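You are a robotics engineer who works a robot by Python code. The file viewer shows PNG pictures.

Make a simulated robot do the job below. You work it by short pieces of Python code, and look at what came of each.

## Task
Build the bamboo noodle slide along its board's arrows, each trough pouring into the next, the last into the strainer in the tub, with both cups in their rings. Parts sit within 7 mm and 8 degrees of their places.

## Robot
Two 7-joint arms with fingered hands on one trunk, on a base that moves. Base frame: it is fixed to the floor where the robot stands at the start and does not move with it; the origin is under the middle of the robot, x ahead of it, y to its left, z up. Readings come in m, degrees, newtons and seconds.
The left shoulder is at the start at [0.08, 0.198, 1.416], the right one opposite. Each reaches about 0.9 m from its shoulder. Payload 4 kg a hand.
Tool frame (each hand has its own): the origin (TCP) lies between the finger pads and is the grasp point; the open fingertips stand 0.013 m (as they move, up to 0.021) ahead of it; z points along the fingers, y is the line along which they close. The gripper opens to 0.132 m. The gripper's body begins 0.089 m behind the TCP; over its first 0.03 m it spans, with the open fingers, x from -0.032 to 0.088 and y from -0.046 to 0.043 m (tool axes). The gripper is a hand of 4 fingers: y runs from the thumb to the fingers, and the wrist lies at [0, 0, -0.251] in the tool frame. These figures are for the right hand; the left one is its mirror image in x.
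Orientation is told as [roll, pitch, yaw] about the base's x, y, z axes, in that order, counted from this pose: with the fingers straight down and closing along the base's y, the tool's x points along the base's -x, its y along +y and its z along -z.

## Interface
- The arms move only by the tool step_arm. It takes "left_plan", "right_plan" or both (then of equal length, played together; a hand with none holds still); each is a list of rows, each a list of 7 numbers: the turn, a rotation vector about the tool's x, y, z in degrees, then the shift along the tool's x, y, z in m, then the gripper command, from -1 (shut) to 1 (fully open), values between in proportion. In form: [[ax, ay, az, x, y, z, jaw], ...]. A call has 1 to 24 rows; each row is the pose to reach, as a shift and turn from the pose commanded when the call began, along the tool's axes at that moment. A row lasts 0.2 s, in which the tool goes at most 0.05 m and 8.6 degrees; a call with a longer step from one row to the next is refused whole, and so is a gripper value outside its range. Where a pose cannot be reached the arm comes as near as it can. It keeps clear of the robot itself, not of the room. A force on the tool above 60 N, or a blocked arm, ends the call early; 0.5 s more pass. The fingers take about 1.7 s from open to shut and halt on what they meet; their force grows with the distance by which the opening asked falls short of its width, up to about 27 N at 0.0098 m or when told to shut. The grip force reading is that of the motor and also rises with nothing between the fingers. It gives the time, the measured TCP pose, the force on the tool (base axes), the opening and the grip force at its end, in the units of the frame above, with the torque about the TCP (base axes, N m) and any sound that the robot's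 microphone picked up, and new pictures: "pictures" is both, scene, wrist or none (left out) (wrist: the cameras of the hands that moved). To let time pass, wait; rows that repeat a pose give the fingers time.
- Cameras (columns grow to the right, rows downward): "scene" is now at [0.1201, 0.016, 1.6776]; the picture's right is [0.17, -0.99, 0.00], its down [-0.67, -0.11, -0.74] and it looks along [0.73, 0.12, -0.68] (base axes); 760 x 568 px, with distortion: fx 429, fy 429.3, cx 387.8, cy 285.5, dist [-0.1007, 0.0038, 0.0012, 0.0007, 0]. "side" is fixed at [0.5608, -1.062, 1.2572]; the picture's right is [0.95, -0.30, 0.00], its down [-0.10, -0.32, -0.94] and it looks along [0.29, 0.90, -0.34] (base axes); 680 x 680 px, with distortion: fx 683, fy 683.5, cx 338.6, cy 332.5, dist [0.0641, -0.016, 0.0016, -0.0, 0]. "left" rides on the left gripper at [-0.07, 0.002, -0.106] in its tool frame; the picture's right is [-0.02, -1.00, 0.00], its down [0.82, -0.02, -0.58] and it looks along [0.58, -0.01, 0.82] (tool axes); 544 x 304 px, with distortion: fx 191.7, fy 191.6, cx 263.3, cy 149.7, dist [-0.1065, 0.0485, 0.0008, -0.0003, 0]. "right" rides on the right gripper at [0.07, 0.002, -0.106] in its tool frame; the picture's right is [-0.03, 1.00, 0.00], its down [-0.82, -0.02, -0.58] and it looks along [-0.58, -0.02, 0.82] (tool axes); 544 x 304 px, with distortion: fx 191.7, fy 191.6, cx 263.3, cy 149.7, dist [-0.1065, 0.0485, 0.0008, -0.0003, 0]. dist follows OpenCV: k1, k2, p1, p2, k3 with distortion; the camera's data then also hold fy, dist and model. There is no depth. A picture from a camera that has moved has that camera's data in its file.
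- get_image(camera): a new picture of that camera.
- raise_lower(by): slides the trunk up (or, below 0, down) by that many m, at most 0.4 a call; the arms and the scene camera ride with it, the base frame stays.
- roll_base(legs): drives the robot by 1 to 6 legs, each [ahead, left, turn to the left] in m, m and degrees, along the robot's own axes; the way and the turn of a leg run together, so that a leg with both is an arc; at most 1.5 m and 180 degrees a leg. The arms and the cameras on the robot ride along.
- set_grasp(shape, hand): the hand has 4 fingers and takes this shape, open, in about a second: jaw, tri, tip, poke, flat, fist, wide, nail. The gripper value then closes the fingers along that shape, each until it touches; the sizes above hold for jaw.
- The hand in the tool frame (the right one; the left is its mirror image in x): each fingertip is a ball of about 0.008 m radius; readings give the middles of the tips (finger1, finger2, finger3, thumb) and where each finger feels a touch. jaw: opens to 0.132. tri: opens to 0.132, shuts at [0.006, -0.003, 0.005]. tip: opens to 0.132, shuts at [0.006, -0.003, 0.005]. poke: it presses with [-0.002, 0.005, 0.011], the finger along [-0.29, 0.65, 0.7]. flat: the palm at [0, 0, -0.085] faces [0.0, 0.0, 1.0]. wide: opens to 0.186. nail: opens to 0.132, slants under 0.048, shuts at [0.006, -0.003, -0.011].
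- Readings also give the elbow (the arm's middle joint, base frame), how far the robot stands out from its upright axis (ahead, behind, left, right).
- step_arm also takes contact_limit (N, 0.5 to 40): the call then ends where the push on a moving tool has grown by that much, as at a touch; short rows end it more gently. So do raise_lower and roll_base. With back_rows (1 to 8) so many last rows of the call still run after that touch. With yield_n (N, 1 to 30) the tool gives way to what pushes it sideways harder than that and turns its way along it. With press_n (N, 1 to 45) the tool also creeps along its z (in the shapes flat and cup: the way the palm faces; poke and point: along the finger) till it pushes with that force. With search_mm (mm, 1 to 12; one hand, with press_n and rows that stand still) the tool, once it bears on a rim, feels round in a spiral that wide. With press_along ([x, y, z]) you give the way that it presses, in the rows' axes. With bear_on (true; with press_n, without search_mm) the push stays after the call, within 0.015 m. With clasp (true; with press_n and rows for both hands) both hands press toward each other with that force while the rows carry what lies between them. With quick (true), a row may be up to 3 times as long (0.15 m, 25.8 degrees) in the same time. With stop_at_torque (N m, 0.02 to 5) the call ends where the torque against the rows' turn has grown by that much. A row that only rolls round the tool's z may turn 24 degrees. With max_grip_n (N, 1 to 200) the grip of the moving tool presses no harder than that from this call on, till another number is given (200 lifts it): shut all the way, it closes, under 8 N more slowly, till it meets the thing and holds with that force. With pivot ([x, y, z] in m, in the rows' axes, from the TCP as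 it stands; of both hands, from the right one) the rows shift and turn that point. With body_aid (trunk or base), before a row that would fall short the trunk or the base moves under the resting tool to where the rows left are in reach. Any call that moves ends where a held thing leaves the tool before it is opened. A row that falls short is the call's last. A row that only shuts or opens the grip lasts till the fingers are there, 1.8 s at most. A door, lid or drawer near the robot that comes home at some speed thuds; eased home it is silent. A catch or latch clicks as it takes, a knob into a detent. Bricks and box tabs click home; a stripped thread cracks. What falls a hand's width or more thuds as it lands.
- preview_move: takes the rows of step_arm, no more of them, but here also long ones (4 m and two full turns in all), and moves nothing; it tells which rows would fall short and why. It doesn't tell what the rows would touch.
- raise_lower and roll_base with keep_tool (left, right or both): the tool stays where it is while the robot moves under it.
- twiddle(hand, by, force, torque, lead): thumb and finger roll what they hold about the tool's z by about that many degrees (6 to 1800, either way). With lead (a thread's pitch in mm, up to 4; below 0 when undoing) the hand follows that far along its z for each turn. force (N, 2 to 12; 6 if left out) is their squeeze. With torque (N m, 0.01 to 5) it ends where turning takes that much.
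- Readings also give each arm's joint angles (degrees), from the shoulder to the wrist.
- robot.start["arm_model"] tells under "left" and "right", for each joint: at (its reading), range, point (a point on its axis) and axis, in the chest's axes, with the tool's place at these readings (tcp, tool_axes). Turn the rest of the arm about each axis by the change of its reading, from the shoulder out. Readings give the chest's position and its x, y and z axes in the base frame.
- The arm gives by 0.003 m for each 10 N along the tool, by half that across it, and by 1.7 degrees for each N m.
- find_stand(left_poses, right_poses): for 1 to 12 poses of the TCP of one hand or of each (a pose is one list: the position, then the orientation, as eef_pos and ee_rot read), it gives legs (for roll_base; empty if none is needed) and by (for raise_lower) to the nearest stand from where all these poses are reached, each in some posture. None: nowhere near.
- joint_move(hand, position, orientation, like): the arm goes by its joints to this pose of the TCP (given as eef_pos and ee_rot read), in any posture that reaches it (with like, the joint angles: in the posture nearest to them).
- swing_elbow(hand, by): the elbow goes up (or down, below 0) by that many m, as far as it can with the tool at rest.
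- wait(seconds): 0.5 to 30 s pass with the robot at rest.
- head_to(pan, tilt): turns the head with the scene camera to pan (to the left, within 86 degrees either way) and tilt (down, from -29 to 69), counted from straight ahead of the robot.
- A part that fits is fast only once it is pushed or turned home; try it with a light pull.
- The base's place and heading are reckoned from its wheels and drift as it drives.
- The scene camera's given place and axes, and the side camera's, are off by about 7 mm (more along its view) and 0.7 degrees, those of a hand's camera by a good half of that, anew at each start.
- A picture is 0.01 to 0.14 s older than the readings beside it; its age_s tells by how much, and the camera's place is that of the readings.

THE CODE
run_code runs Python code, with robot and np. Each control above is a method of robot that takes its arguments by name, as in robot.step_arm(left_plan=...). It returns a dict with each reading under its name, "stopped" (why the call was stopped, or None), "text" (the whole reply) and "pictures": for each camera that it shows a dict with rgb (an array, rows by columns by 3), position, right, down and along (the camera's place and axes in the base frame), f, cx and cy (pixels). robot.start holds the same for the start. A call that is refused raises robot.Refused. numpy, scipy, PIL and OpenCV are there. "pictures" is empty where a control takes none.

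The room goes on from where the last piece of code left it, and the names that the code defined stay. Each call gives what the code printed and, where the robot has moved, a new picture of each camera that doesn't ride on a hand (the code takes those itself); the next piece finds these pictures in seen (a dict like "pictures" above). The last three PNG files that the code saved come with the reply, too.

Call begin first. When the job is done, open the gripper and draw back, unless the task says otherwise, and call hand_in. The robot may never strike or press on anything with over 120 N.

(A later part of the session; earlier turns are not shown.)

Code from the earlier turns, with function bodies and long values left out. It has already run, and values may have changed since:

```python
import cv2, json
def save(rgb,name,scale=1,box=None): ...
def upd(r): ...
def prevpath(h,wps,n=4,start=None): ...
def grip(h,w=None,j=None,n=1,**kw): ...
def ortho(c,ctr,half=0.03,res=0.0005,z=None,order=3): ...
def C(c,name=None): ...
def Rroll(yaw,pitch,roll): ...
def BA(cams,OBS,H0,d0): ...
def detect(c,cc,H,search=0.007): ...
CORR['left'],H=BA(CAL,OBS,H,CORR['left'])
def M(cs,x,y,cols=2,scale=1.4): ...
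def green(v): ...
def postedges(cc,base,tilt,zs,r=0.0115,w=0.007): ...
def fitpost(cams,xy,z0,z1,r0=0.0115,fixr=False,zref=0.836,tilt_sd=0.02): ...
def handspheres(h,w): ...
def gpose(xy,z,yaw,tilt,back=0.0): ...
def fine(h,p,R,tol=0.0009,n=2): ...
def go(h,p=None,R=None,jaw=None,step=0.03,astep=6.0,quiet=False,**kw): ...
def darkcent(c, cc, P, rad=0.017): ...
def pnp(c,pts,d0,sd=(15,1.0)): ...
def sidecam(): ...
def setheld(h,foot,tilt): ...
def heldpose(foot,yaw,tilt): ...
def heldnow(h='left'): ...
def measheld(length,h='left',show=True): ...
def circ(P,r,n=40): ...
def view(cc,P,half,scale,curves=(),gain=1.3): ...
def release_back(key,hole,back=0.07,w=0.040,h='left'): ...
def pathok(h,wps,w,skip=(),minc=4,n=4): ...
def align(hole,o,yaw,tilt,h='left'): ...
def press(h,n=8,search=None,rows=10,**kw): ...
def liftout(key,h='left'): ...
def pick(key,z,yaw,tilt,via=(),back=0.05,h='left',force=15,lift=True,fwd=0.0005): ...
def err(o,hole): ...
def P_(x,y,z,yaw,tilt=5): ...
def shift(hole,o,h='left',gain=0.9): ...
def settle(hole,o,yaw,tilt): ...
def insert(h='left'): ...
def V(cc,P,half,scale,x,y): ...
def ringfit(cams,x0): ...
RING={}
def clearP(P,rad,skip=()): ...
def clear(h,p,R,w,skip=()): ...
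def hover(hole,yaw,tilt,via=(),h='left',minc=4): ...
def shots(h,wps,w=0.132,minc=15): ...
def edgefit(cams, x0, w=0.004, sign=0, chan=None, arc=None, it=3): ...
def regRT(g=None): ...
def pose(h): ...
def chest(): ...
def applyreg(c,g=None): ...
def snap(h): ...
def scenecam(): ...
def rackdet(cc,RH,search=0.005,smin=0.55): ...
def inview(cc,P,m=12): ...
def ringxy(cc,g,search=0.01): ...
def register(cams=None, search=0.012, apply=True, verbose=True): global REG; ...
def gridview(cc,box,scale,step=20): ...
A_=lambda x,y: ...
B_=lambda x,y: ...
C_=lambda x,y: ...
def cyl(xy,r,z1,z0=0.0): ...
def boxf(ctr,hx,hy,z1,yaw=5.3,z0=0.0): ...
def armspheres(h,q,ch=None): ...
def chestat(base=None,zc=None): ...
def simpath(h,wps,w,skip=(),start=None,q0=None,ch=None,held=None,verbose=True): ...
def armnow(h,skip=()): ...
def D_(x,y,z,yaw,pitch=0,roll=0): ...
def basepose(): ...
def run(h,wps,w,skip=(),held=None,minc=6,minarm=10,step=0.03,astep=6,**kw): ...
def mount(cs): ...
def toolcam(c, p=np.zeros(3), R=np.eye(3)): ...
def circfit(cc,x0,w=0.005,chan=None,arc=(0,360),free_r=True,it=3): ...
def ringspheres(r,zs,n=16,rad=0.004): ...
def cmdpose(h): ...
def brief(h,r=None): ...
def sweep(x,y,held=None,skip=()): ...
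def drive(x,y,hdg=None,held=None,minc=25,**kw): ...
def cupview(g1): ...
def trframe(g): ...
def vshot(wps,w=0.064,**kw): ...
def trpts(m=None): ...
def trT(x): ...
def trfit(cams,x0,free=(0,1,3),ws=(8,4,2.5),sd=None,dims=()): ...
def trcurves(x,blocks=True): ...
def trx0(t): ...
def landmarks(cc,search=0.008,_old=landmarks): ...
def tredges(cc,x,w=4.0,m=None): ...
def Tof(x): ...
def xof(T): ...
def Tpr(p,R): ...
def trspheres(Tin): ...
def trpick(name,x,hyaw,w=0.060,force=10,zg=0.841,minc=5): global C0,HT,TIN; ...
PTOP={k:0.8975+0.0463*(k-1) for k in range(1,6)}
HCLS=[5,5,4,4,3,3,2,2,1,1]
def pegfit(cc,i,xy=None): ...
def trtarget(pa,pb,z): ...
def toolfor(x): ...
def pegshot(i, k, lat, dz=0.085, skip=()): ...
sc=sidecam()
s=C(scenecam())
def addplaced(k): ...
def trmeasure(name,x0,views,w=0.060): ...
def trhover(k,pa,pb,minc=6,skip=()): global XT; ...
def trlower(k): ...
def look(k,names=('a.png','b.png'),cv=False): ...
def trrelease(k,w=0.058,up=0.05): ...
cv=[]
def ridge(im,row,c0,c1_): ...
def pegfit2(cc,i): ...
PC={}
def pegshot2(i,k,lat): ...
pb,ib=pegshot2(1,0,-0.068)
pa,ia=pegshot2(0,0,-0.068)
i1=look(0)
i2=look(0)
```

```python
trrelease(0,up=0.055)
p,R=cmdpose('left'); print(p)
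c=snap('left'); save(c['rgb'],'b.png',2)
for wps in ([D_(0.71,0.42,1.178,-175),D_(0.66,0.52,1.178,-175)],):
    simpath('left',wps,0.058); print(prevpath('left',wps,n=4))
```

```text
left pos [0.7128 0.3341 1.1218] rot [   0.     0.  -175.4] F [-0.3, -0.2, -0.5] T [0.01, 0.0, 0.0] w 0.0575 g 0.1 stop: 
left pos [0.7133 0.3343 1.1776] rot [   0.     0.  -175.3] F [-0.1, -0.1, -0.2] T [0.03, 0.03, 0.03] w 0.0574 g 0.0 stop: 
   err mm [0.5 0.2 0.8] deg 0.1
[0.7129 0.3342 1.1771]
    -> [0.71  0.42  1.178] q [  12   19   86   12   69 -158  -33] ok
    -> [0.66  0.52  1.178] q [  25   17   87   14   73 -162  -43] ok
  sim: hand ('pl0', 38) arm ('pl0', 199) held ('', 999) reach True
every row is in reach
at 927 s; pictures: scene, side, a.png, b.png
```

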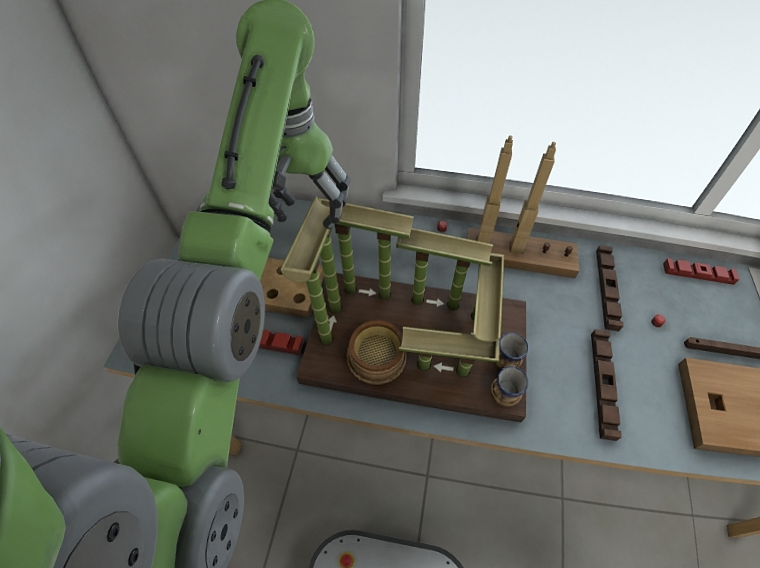

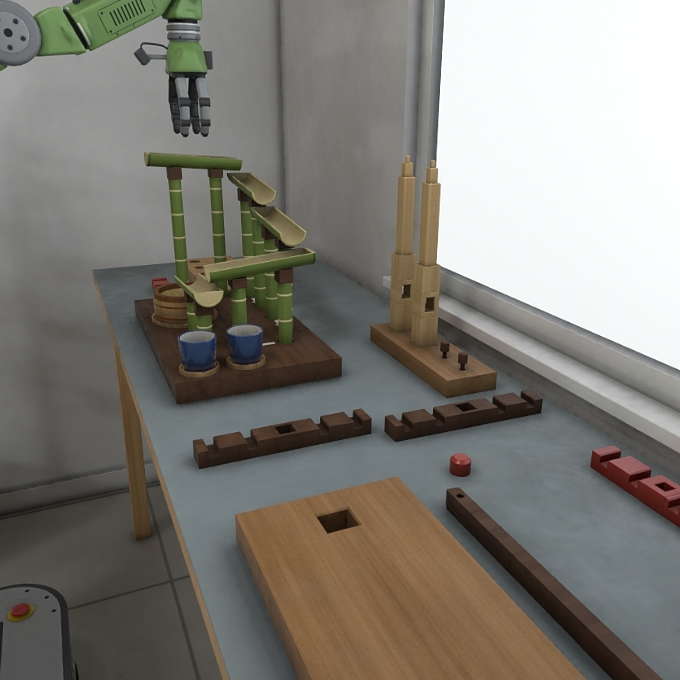

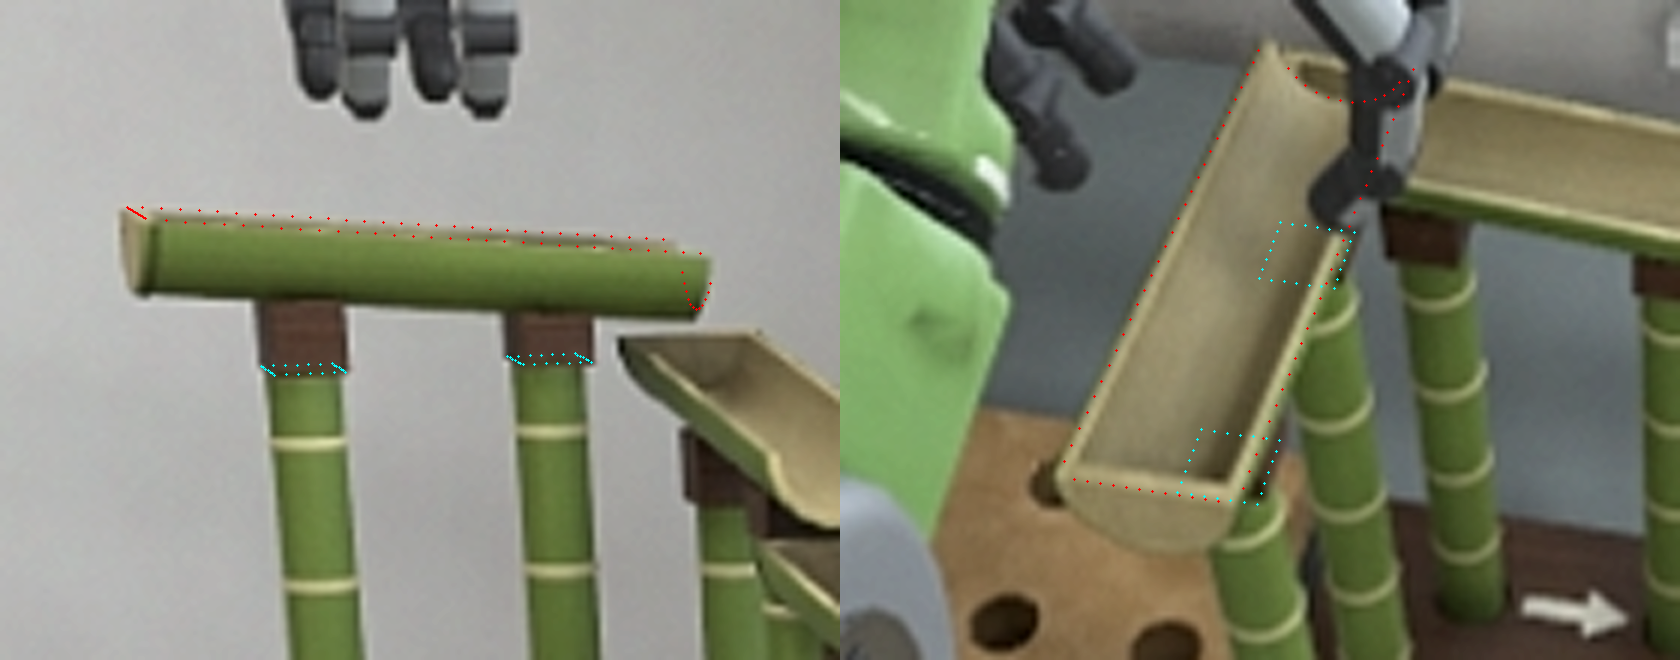

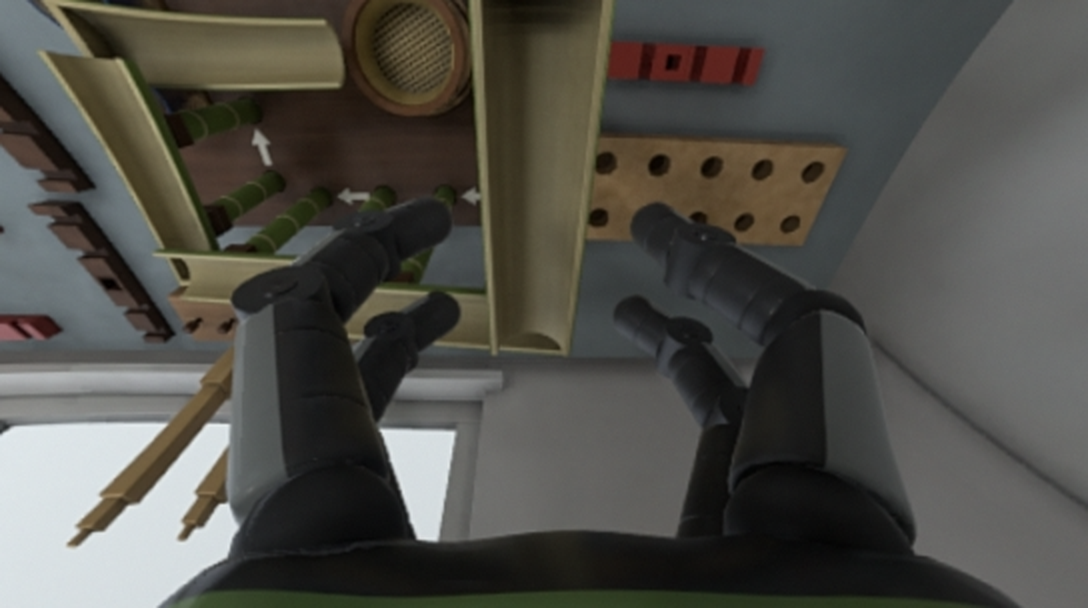

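```python
c1=vshot([D_(0.715,0.18,1.178,-175)],w=0.058); cA=toolcam(c1,*c1['cmd'])
c2=vshot([D_(0.735,0.0,1.178,-175)],w=0.058); cB=toolcam(c2,*c2['cmd'])
print(RING)
cvr=[(circ(g[:3],g[3]),(255,0,0)) for g in RING.values()]
save(view(cA,np.array([0.668,0.18,0.89]),(75,50),8,[]),'a.png'); save(view(cB,np.array([0.70,-0.02,0.89]),(85,60),7,cvr),'b.png')
```

```text
sim: hand ('pl0', 38) arm ('pl0', 203) held ('', 999) reach True
   at [0.7159 0.1805 1.177 ] q [-16.0, 17.6, 93.3, 3.0, 62.4, -150.5, -11.6] arm ('pl0', 224)
  sim: hand ('pl0', 107) arm ('pl0', 226) held ('', 999) reach True
   at [ 0.7369 -0.0003  1.18  ] q [-33.6, 44.5, 62.6, 1.2, 53.1, -138.8, -3.2] arm ('pl0', 255)
{'tub': array([0.6647, 0.2158, 0.8414, 0.0592]), 'c1': array([ 0.7333, -0.0439,  0.8443,  0.0288]), 'c2': array([ 0.6593, -0.0518,  0.843 ,  0.029 ])}
at 931 s; pictures: scene, side, a.png, b.png
```

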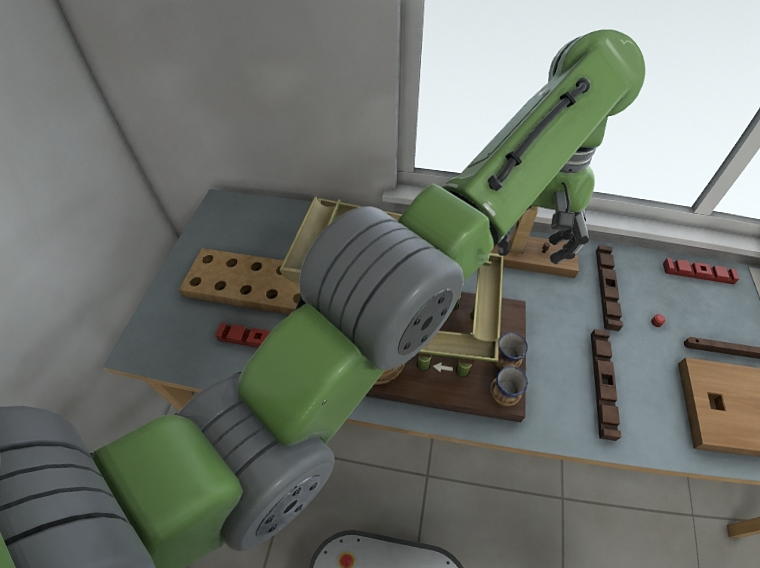

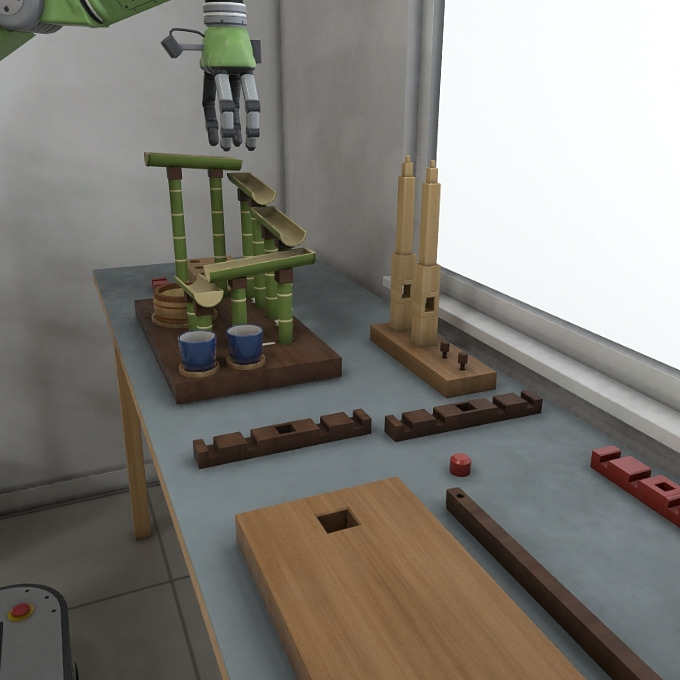

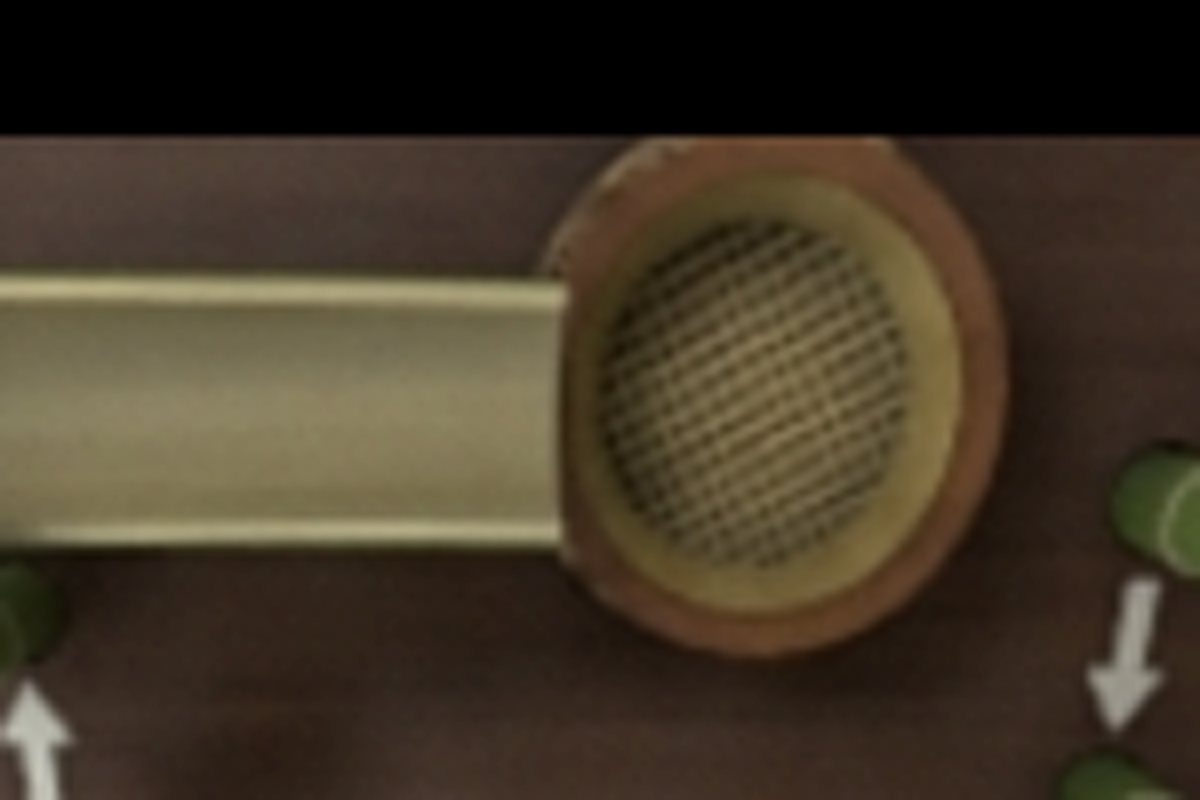

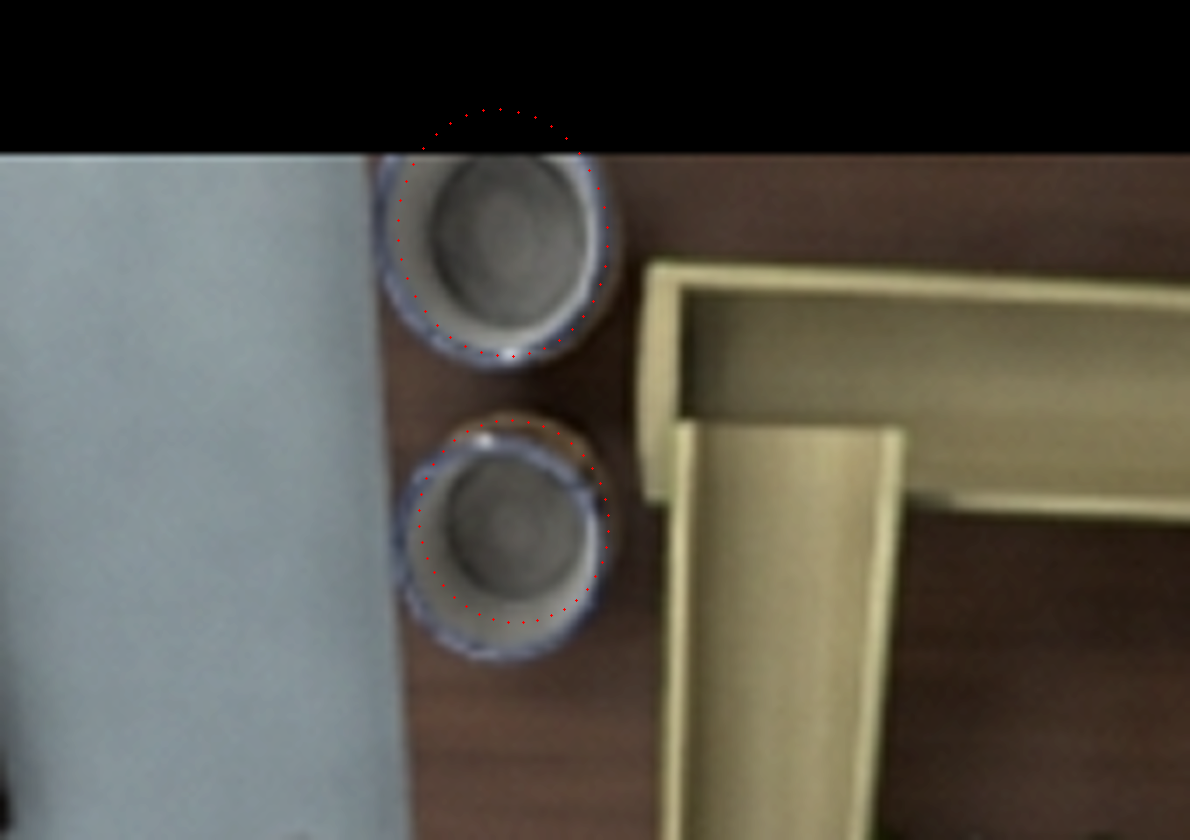

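```python
run('left',[D_(0.70,0.10,1.178,-175)],0.058)
drive(0.04,0.05)
p,R=cmdpose('left'); print(p)
run('left',[D_(0.575,0.25,1.178,-165),D_(0.54,0.44,1.178,-150),D_(0.49,0.52,1.178,-140)],0.058,minc=25)
grip('left',j=1,n=2); brief('left')
upd(robot.head_to(pan=8,tilt=48)); register(); upd(robot.wait(seconds=3))
s=C(scenecam()); sc=sidecam()
cv=[]
for k in range(5):
    x=trtarget(H[2*k],H[2*k+1],PTOP[HCLS[2*k]]); cv+=trcurves(x,blocks=False)
    f=trfit([s,sc],x,free=(0,1,2,3,4,5),ws=(2.5,1.5)); print(k,'off mm/deg',np.round((f[0]-x)*[1000,1000,1000,1,1,1],1),f[1:3])
save(view(s,np.array([0.74,0.15,0.95]),(135,110),5,[]),'a.png'); save(view(sc,np.array([0.73,0.12,0.96]),(115,135),4,[]),'b.png'); save(view(s,np.array([0.74,0.15,0.95]),(135,110),5,cv),'c.png')
```

```text
sim: hand ('pl1', 133) arm ('pl0', 237) held ('', 999) reach True
   at [0.7004 0.0993 1.1787] q [-25.4, 19.7, 91.9, 1.5, 60.6, -148.2, -4.1] arm ('pl0', 240)
  sweep clearance ('pl1', 134)
base [0.0413 0.0522 4.853 ] chest z 1.4063 stop: None
[0.5669 0.0797 1.1789]
  sim: hand ('pl0', 46) arm ('pl0', 247) held ('', 999) reach False
Traceback (most recent call last):
  File "code118", line 4, in <module>
    run('left',[D_(0.575,0.25,1.178,-165),D_(0.54,0.44,1.178,-150),D_(0.49,0.52,1.178,-140)],0.058,minc=25)
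    ~~~^^^^^^^^^^^^^^^^^^^^^^^^^^^^^^^^^^^^^^^^^^^^^^^^^^^^^^^^^^^^^^^^^^^^^^^^^^^^^^^^^^^^^^^^^^^^^^^^^^^^
  File "code58", line 4, in run
    if 'every row' not in t or wo[0][1]<minc or wo[1][1]<minarm or wo[2][1]<minc: raise RuntimeError('path refused: '+t)
                                                                                  ^^^^^^^^^^^^^^^^^^^^^^^^^^^^^^^^^^^^^^
RuntimeError: path refused: left hand would fall short: row 6 (row 6: joint 3, 6 at its end (1 is at the shoulder); short by 0.036 m and 3.0 degrees; another posture of the arm reaches the last pose; with body_aid the robot looks for a place from which the rows are in reach)
at 935 s; pictures: scene, side
```

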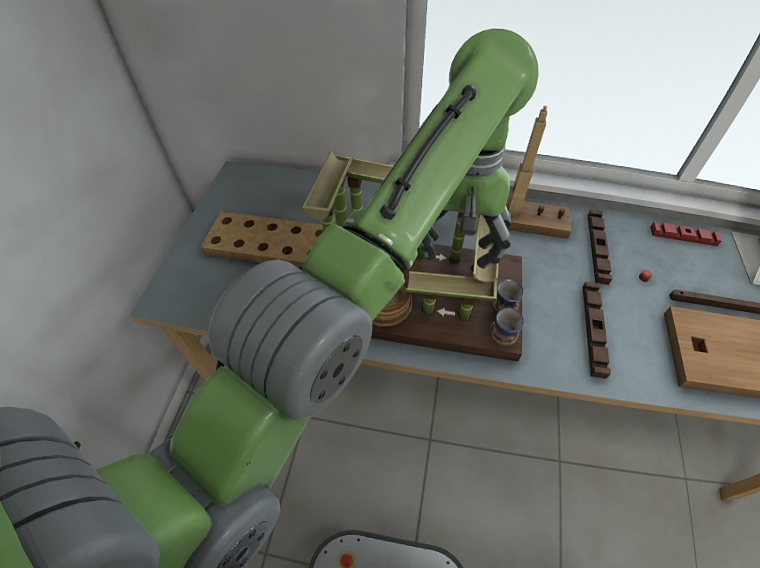

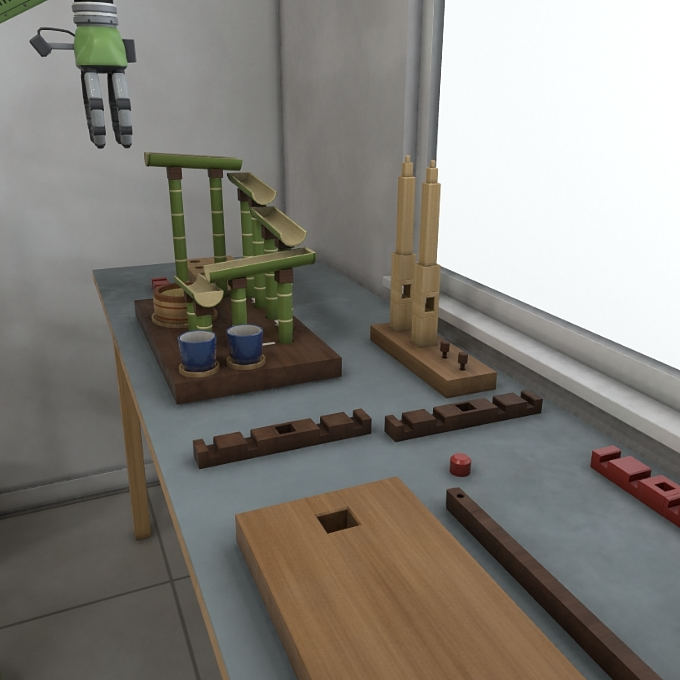

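```python
sh=basepose()[:2]+[0.063,0.204]
wps=[D_(sh[0]+0.495*np.cos(np.radians(a_)),sh[1]+0.495*np.sin(np.radians(a_)),1.178,-175+(a_+20)*0.5) for a_ in (-10,2,14,26,36)]
simpath('left',wps,0.058); print(prevpath('left',wps,n=4))
run('left',wps,0.058,minc=25)
grip('left',j=1,n=2); brief('left')
upd(robot.head_to(pan=8,tilt=48)); register(); upd(robot.wait(seconds=3))
s=C(scenecam()); sc=sidecam()
cv=[]
for k in range(5):
    x=trtarget(H[2*k],H[2*k+1],PTOP[HCLS[2*k]]); cv+=trcurves(x,blocks=False)
    f=trfit([s,sc],x,free=(0,1,2,3,4,5),ws=(2.5,1.5)); print(k,'off mm/deg',np.round((f[0]-x)*[1000,1000,1000,1,1,1],1),f[1:3])
save(view(s,np.array([0.74,0.15,0.95]),(135,110),5,[]),'a.png'); save(view(sc,np.array([0.73,0.12,0.96]),(115,135),4,[]),'b.png'); save(view(s,np.array([0.74,0.15,0.95]),(135,110),5,cv),'c.png')
```

```text
-> [0.592 0.17  1.178] q [ -14   19   90    4   63 -151   -8] ok
    -> [0.599 0.274 1.178] q [  -2   19   89    6   64 -152  -13] ok
    -> [0.585 0.376 1.178] q [  10   19   88    7   65 -153  -18] ok
    -> [0.549 0.473 1.178] q [  22   20   87    9   66 -154  -23] ok
    -> [0.505 0.547 1.178] q [  31   20   86   10   67 -156  -27] ok
  sim: hand ('pl0', 33) arm ('pl0', 244) held ('', 999) reach True
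every row is in reach
  sim: hand ('pl0', 33) arm ('pl0', 244) held ('', 999) reach True
   at [0.5059 0.5465 1.1786] q [31.3, 19.9, 91.0, 2.3, 61.9, -149.9, -31.5] arm ('pl0', 313)
left pos [0.5058 0.5463 1.1789] rot [   0.    -0.3 -147. ] F [-0.1, 0.2, 0.4] T [0.0, 0.0, -0.02] w 0.1311 g 0.0 stop: 
register ['r0', 'r1', 'r2', 'r3', 'r5', 'r6', 'r7', 'r8', 'r9', 'a0', 'a1', 'a2', 'a4'] shift mm [-0.9  0.5] deg -0.04 rms px 0.42
0 off mm/deg [ 0.5  2.2 -1.  -0.6 -0.3  2.3] ([78, 0, 11], 0.13)
1 off mm/deg [11.   1.1 -5.8 -0.9  0.   3. ] ([94, 0, 0], 0.1)
2 off mm/deg [ 5.2  0.5 -2.1  1.6  1.6  2.4] ([113, 9, 8], 0.13)
3 off mm/deg [ 1.   0.2  1.5  0.3 -0.1 -1.2] ([111, 19, 0], 0.11)
4 off mm/deg [ 4.1 -0.5 -2.7  1.7 -2.5 -1.7] ([103, 12, 18], 0.2)
at 946 s; pictures: scene, side, a.png, b.png, c.png
```

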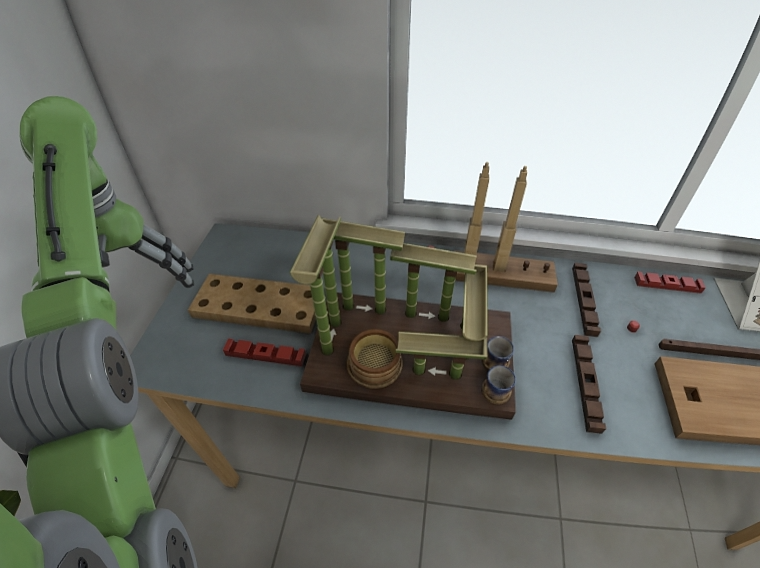

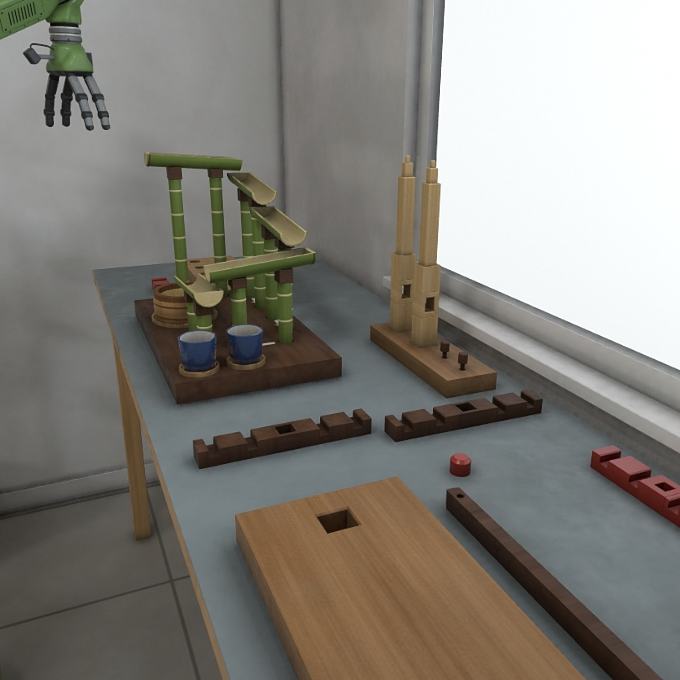

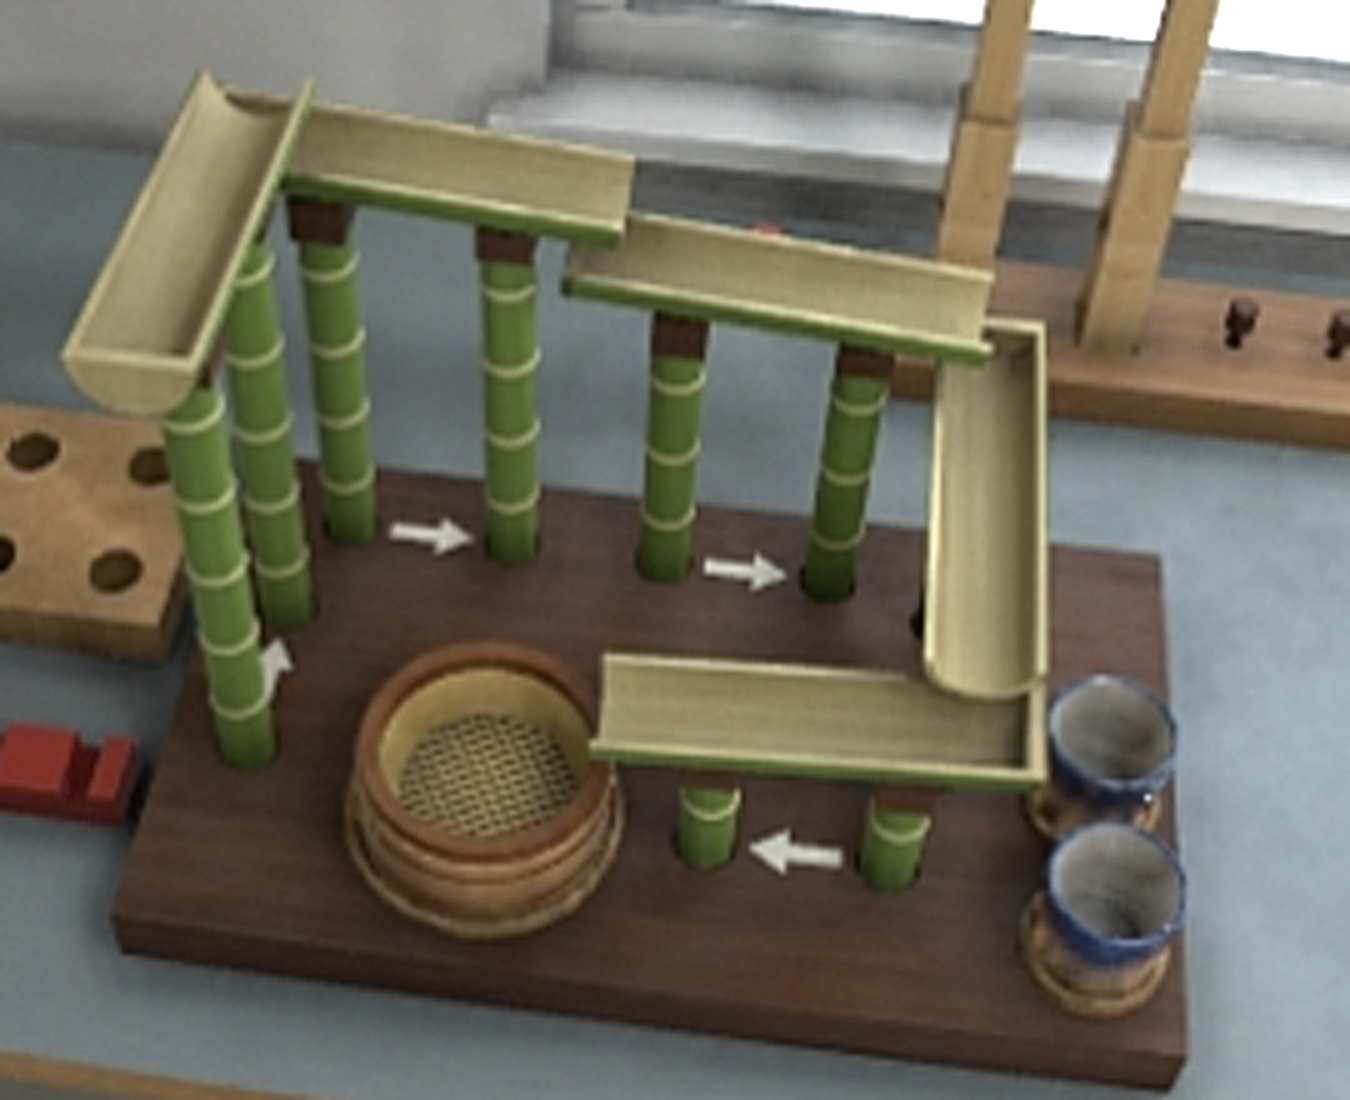

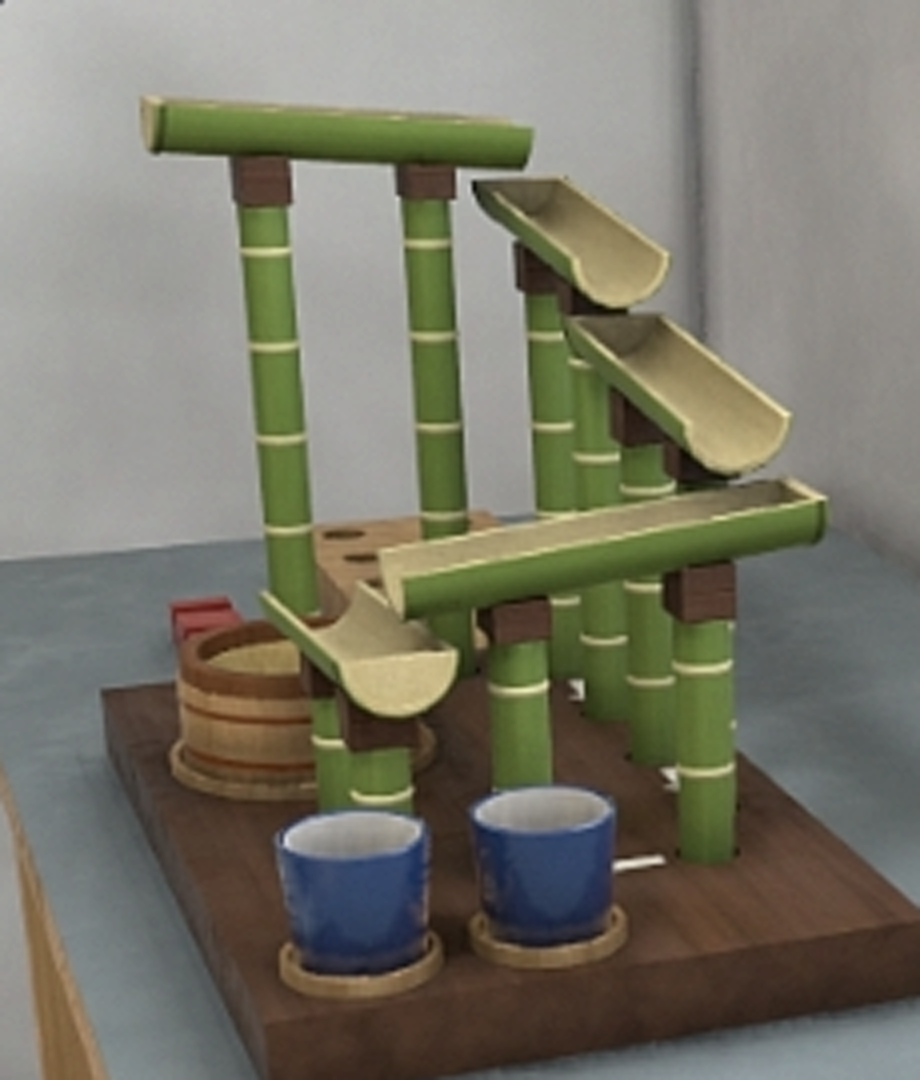

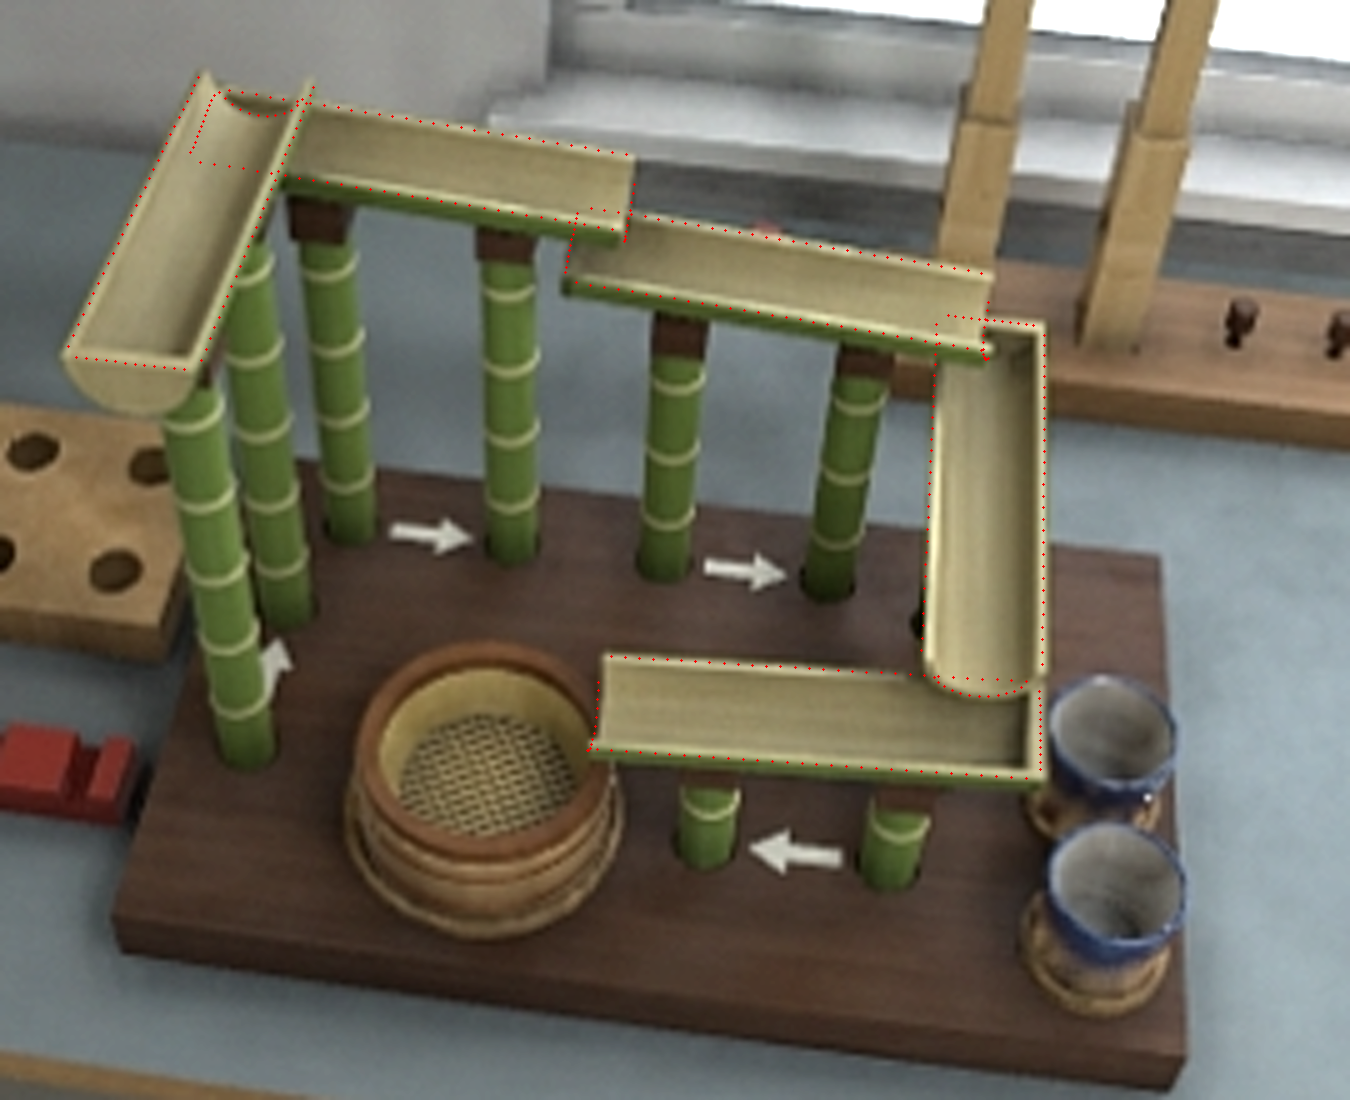

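```python
for k in range(5):
    x=trtarget(H[2*k],H[2*k+1],PTOP[HCLS[2*k]])
    f=trfit([s],x,free=(0,1,3),ws=(2.5,1.5)); g=trfit([s,cA,cB],x,free=(0,1,2,3,4),ws=(2.5,1.5))
    print(k,'scene, z as felt',np.round((f[0]-x)*[1000,1000,1000,1,1,1],1)[[0,1,3]],f[1],'| scene+wrist free',np.round((g[0]-x)*[1000,1000,1000,1,1,1],1)[:5],g[1:3])
x=trtarget(H[2],H[3],PTOP[4]); xo=x+np.array([11,1.1,-5.8,0,0,0])*0.001
save(view(sc,x[:3]+[0,0,0.02],(45,35),12,[(trcurves(x)[0][0],(255,0,0)),(trcurves(xo)[0][0],(0,0,255))]),'a.png')
brief('left'); brief('right')
```

```text
0 scene, z as felt [-0.2  0.  -0.3] [60, 0, 10] | scene+wrist free [-2.2 -1.9  4.3  0.5  1.7] ([95, 0, 14], 0.22)
1 scene, z as felt [ 1.4  0.5 -0.3] [47, 0, 0] | scene+wrist free [-0.4 -0.4  2.7  0.1  0.7] ([106, 0, 0], 0.23)
2 scene, z as felt [1.1 0.5 0.2] [57, 1, 8] | scene+wrist free [ 0.7 -2.2  1.4 -0.4 -0.2] ([126, 3, 8], 0.27)
3 scene, z as felt [ 2.5 -0.8  0.2] [56, 7, 0] | scene+wrist free [ 1.1  1.1  1.6 -0.1 -0. ] ([145, 16, 0], 0.32)
4 scene, z as felt [ 0.4 -1.6 -0.7] [54, 12, 12] | scene+wrist free [ 1.1 -0.7 -0.4 -0.3 -1.3] ([153, 33, 22], 0.21)
left pos [0.5051 0.5469 1.1789] rot [   0.    -0.3 -147.1] F [-0.5, 0.7, -0.1] T [0.0, 0.0, 0.01] w 0.1311 g 0.0 stop: 
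right pos [ 0.1895 -0.5753  1.0193] rot [  0.1   0.  -80.2] F [0.1, 0.1, -0.5] T [0.0, -0.01, 0.02] w 0.132 g 0.0 stop:
at 946 s; pictures: a.png
```

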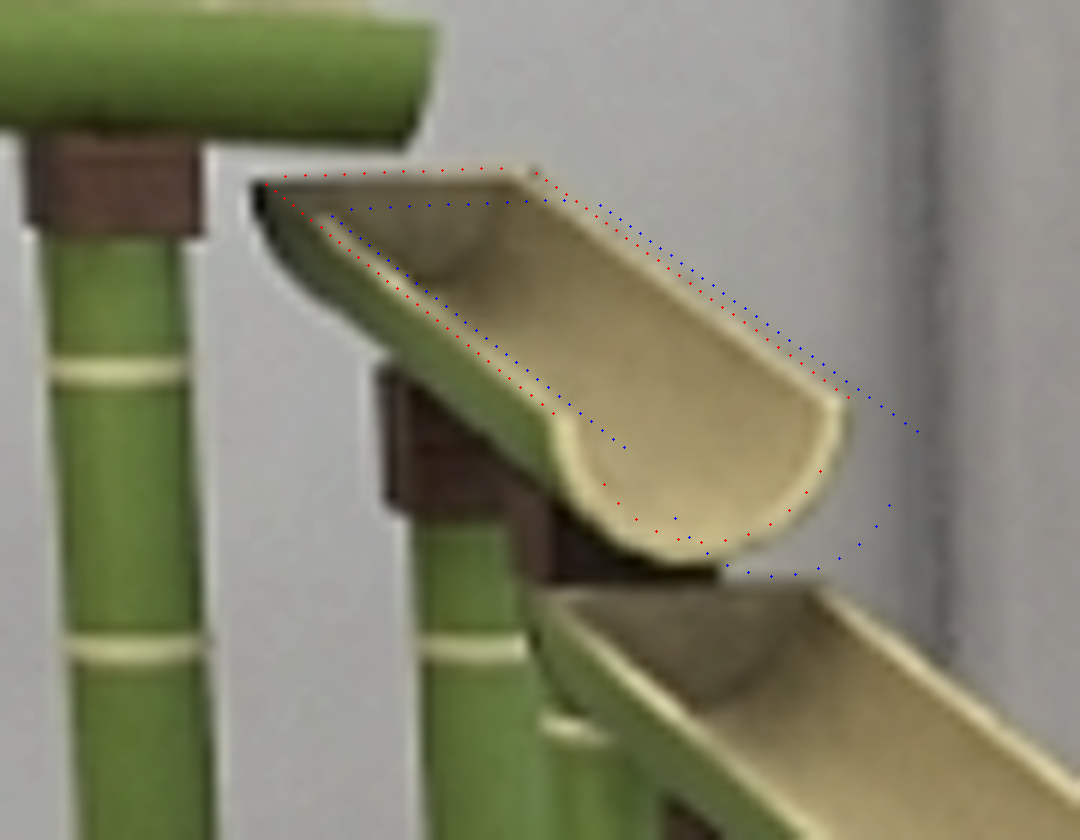

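Request:
hand_in()

```text
Handed in.
```

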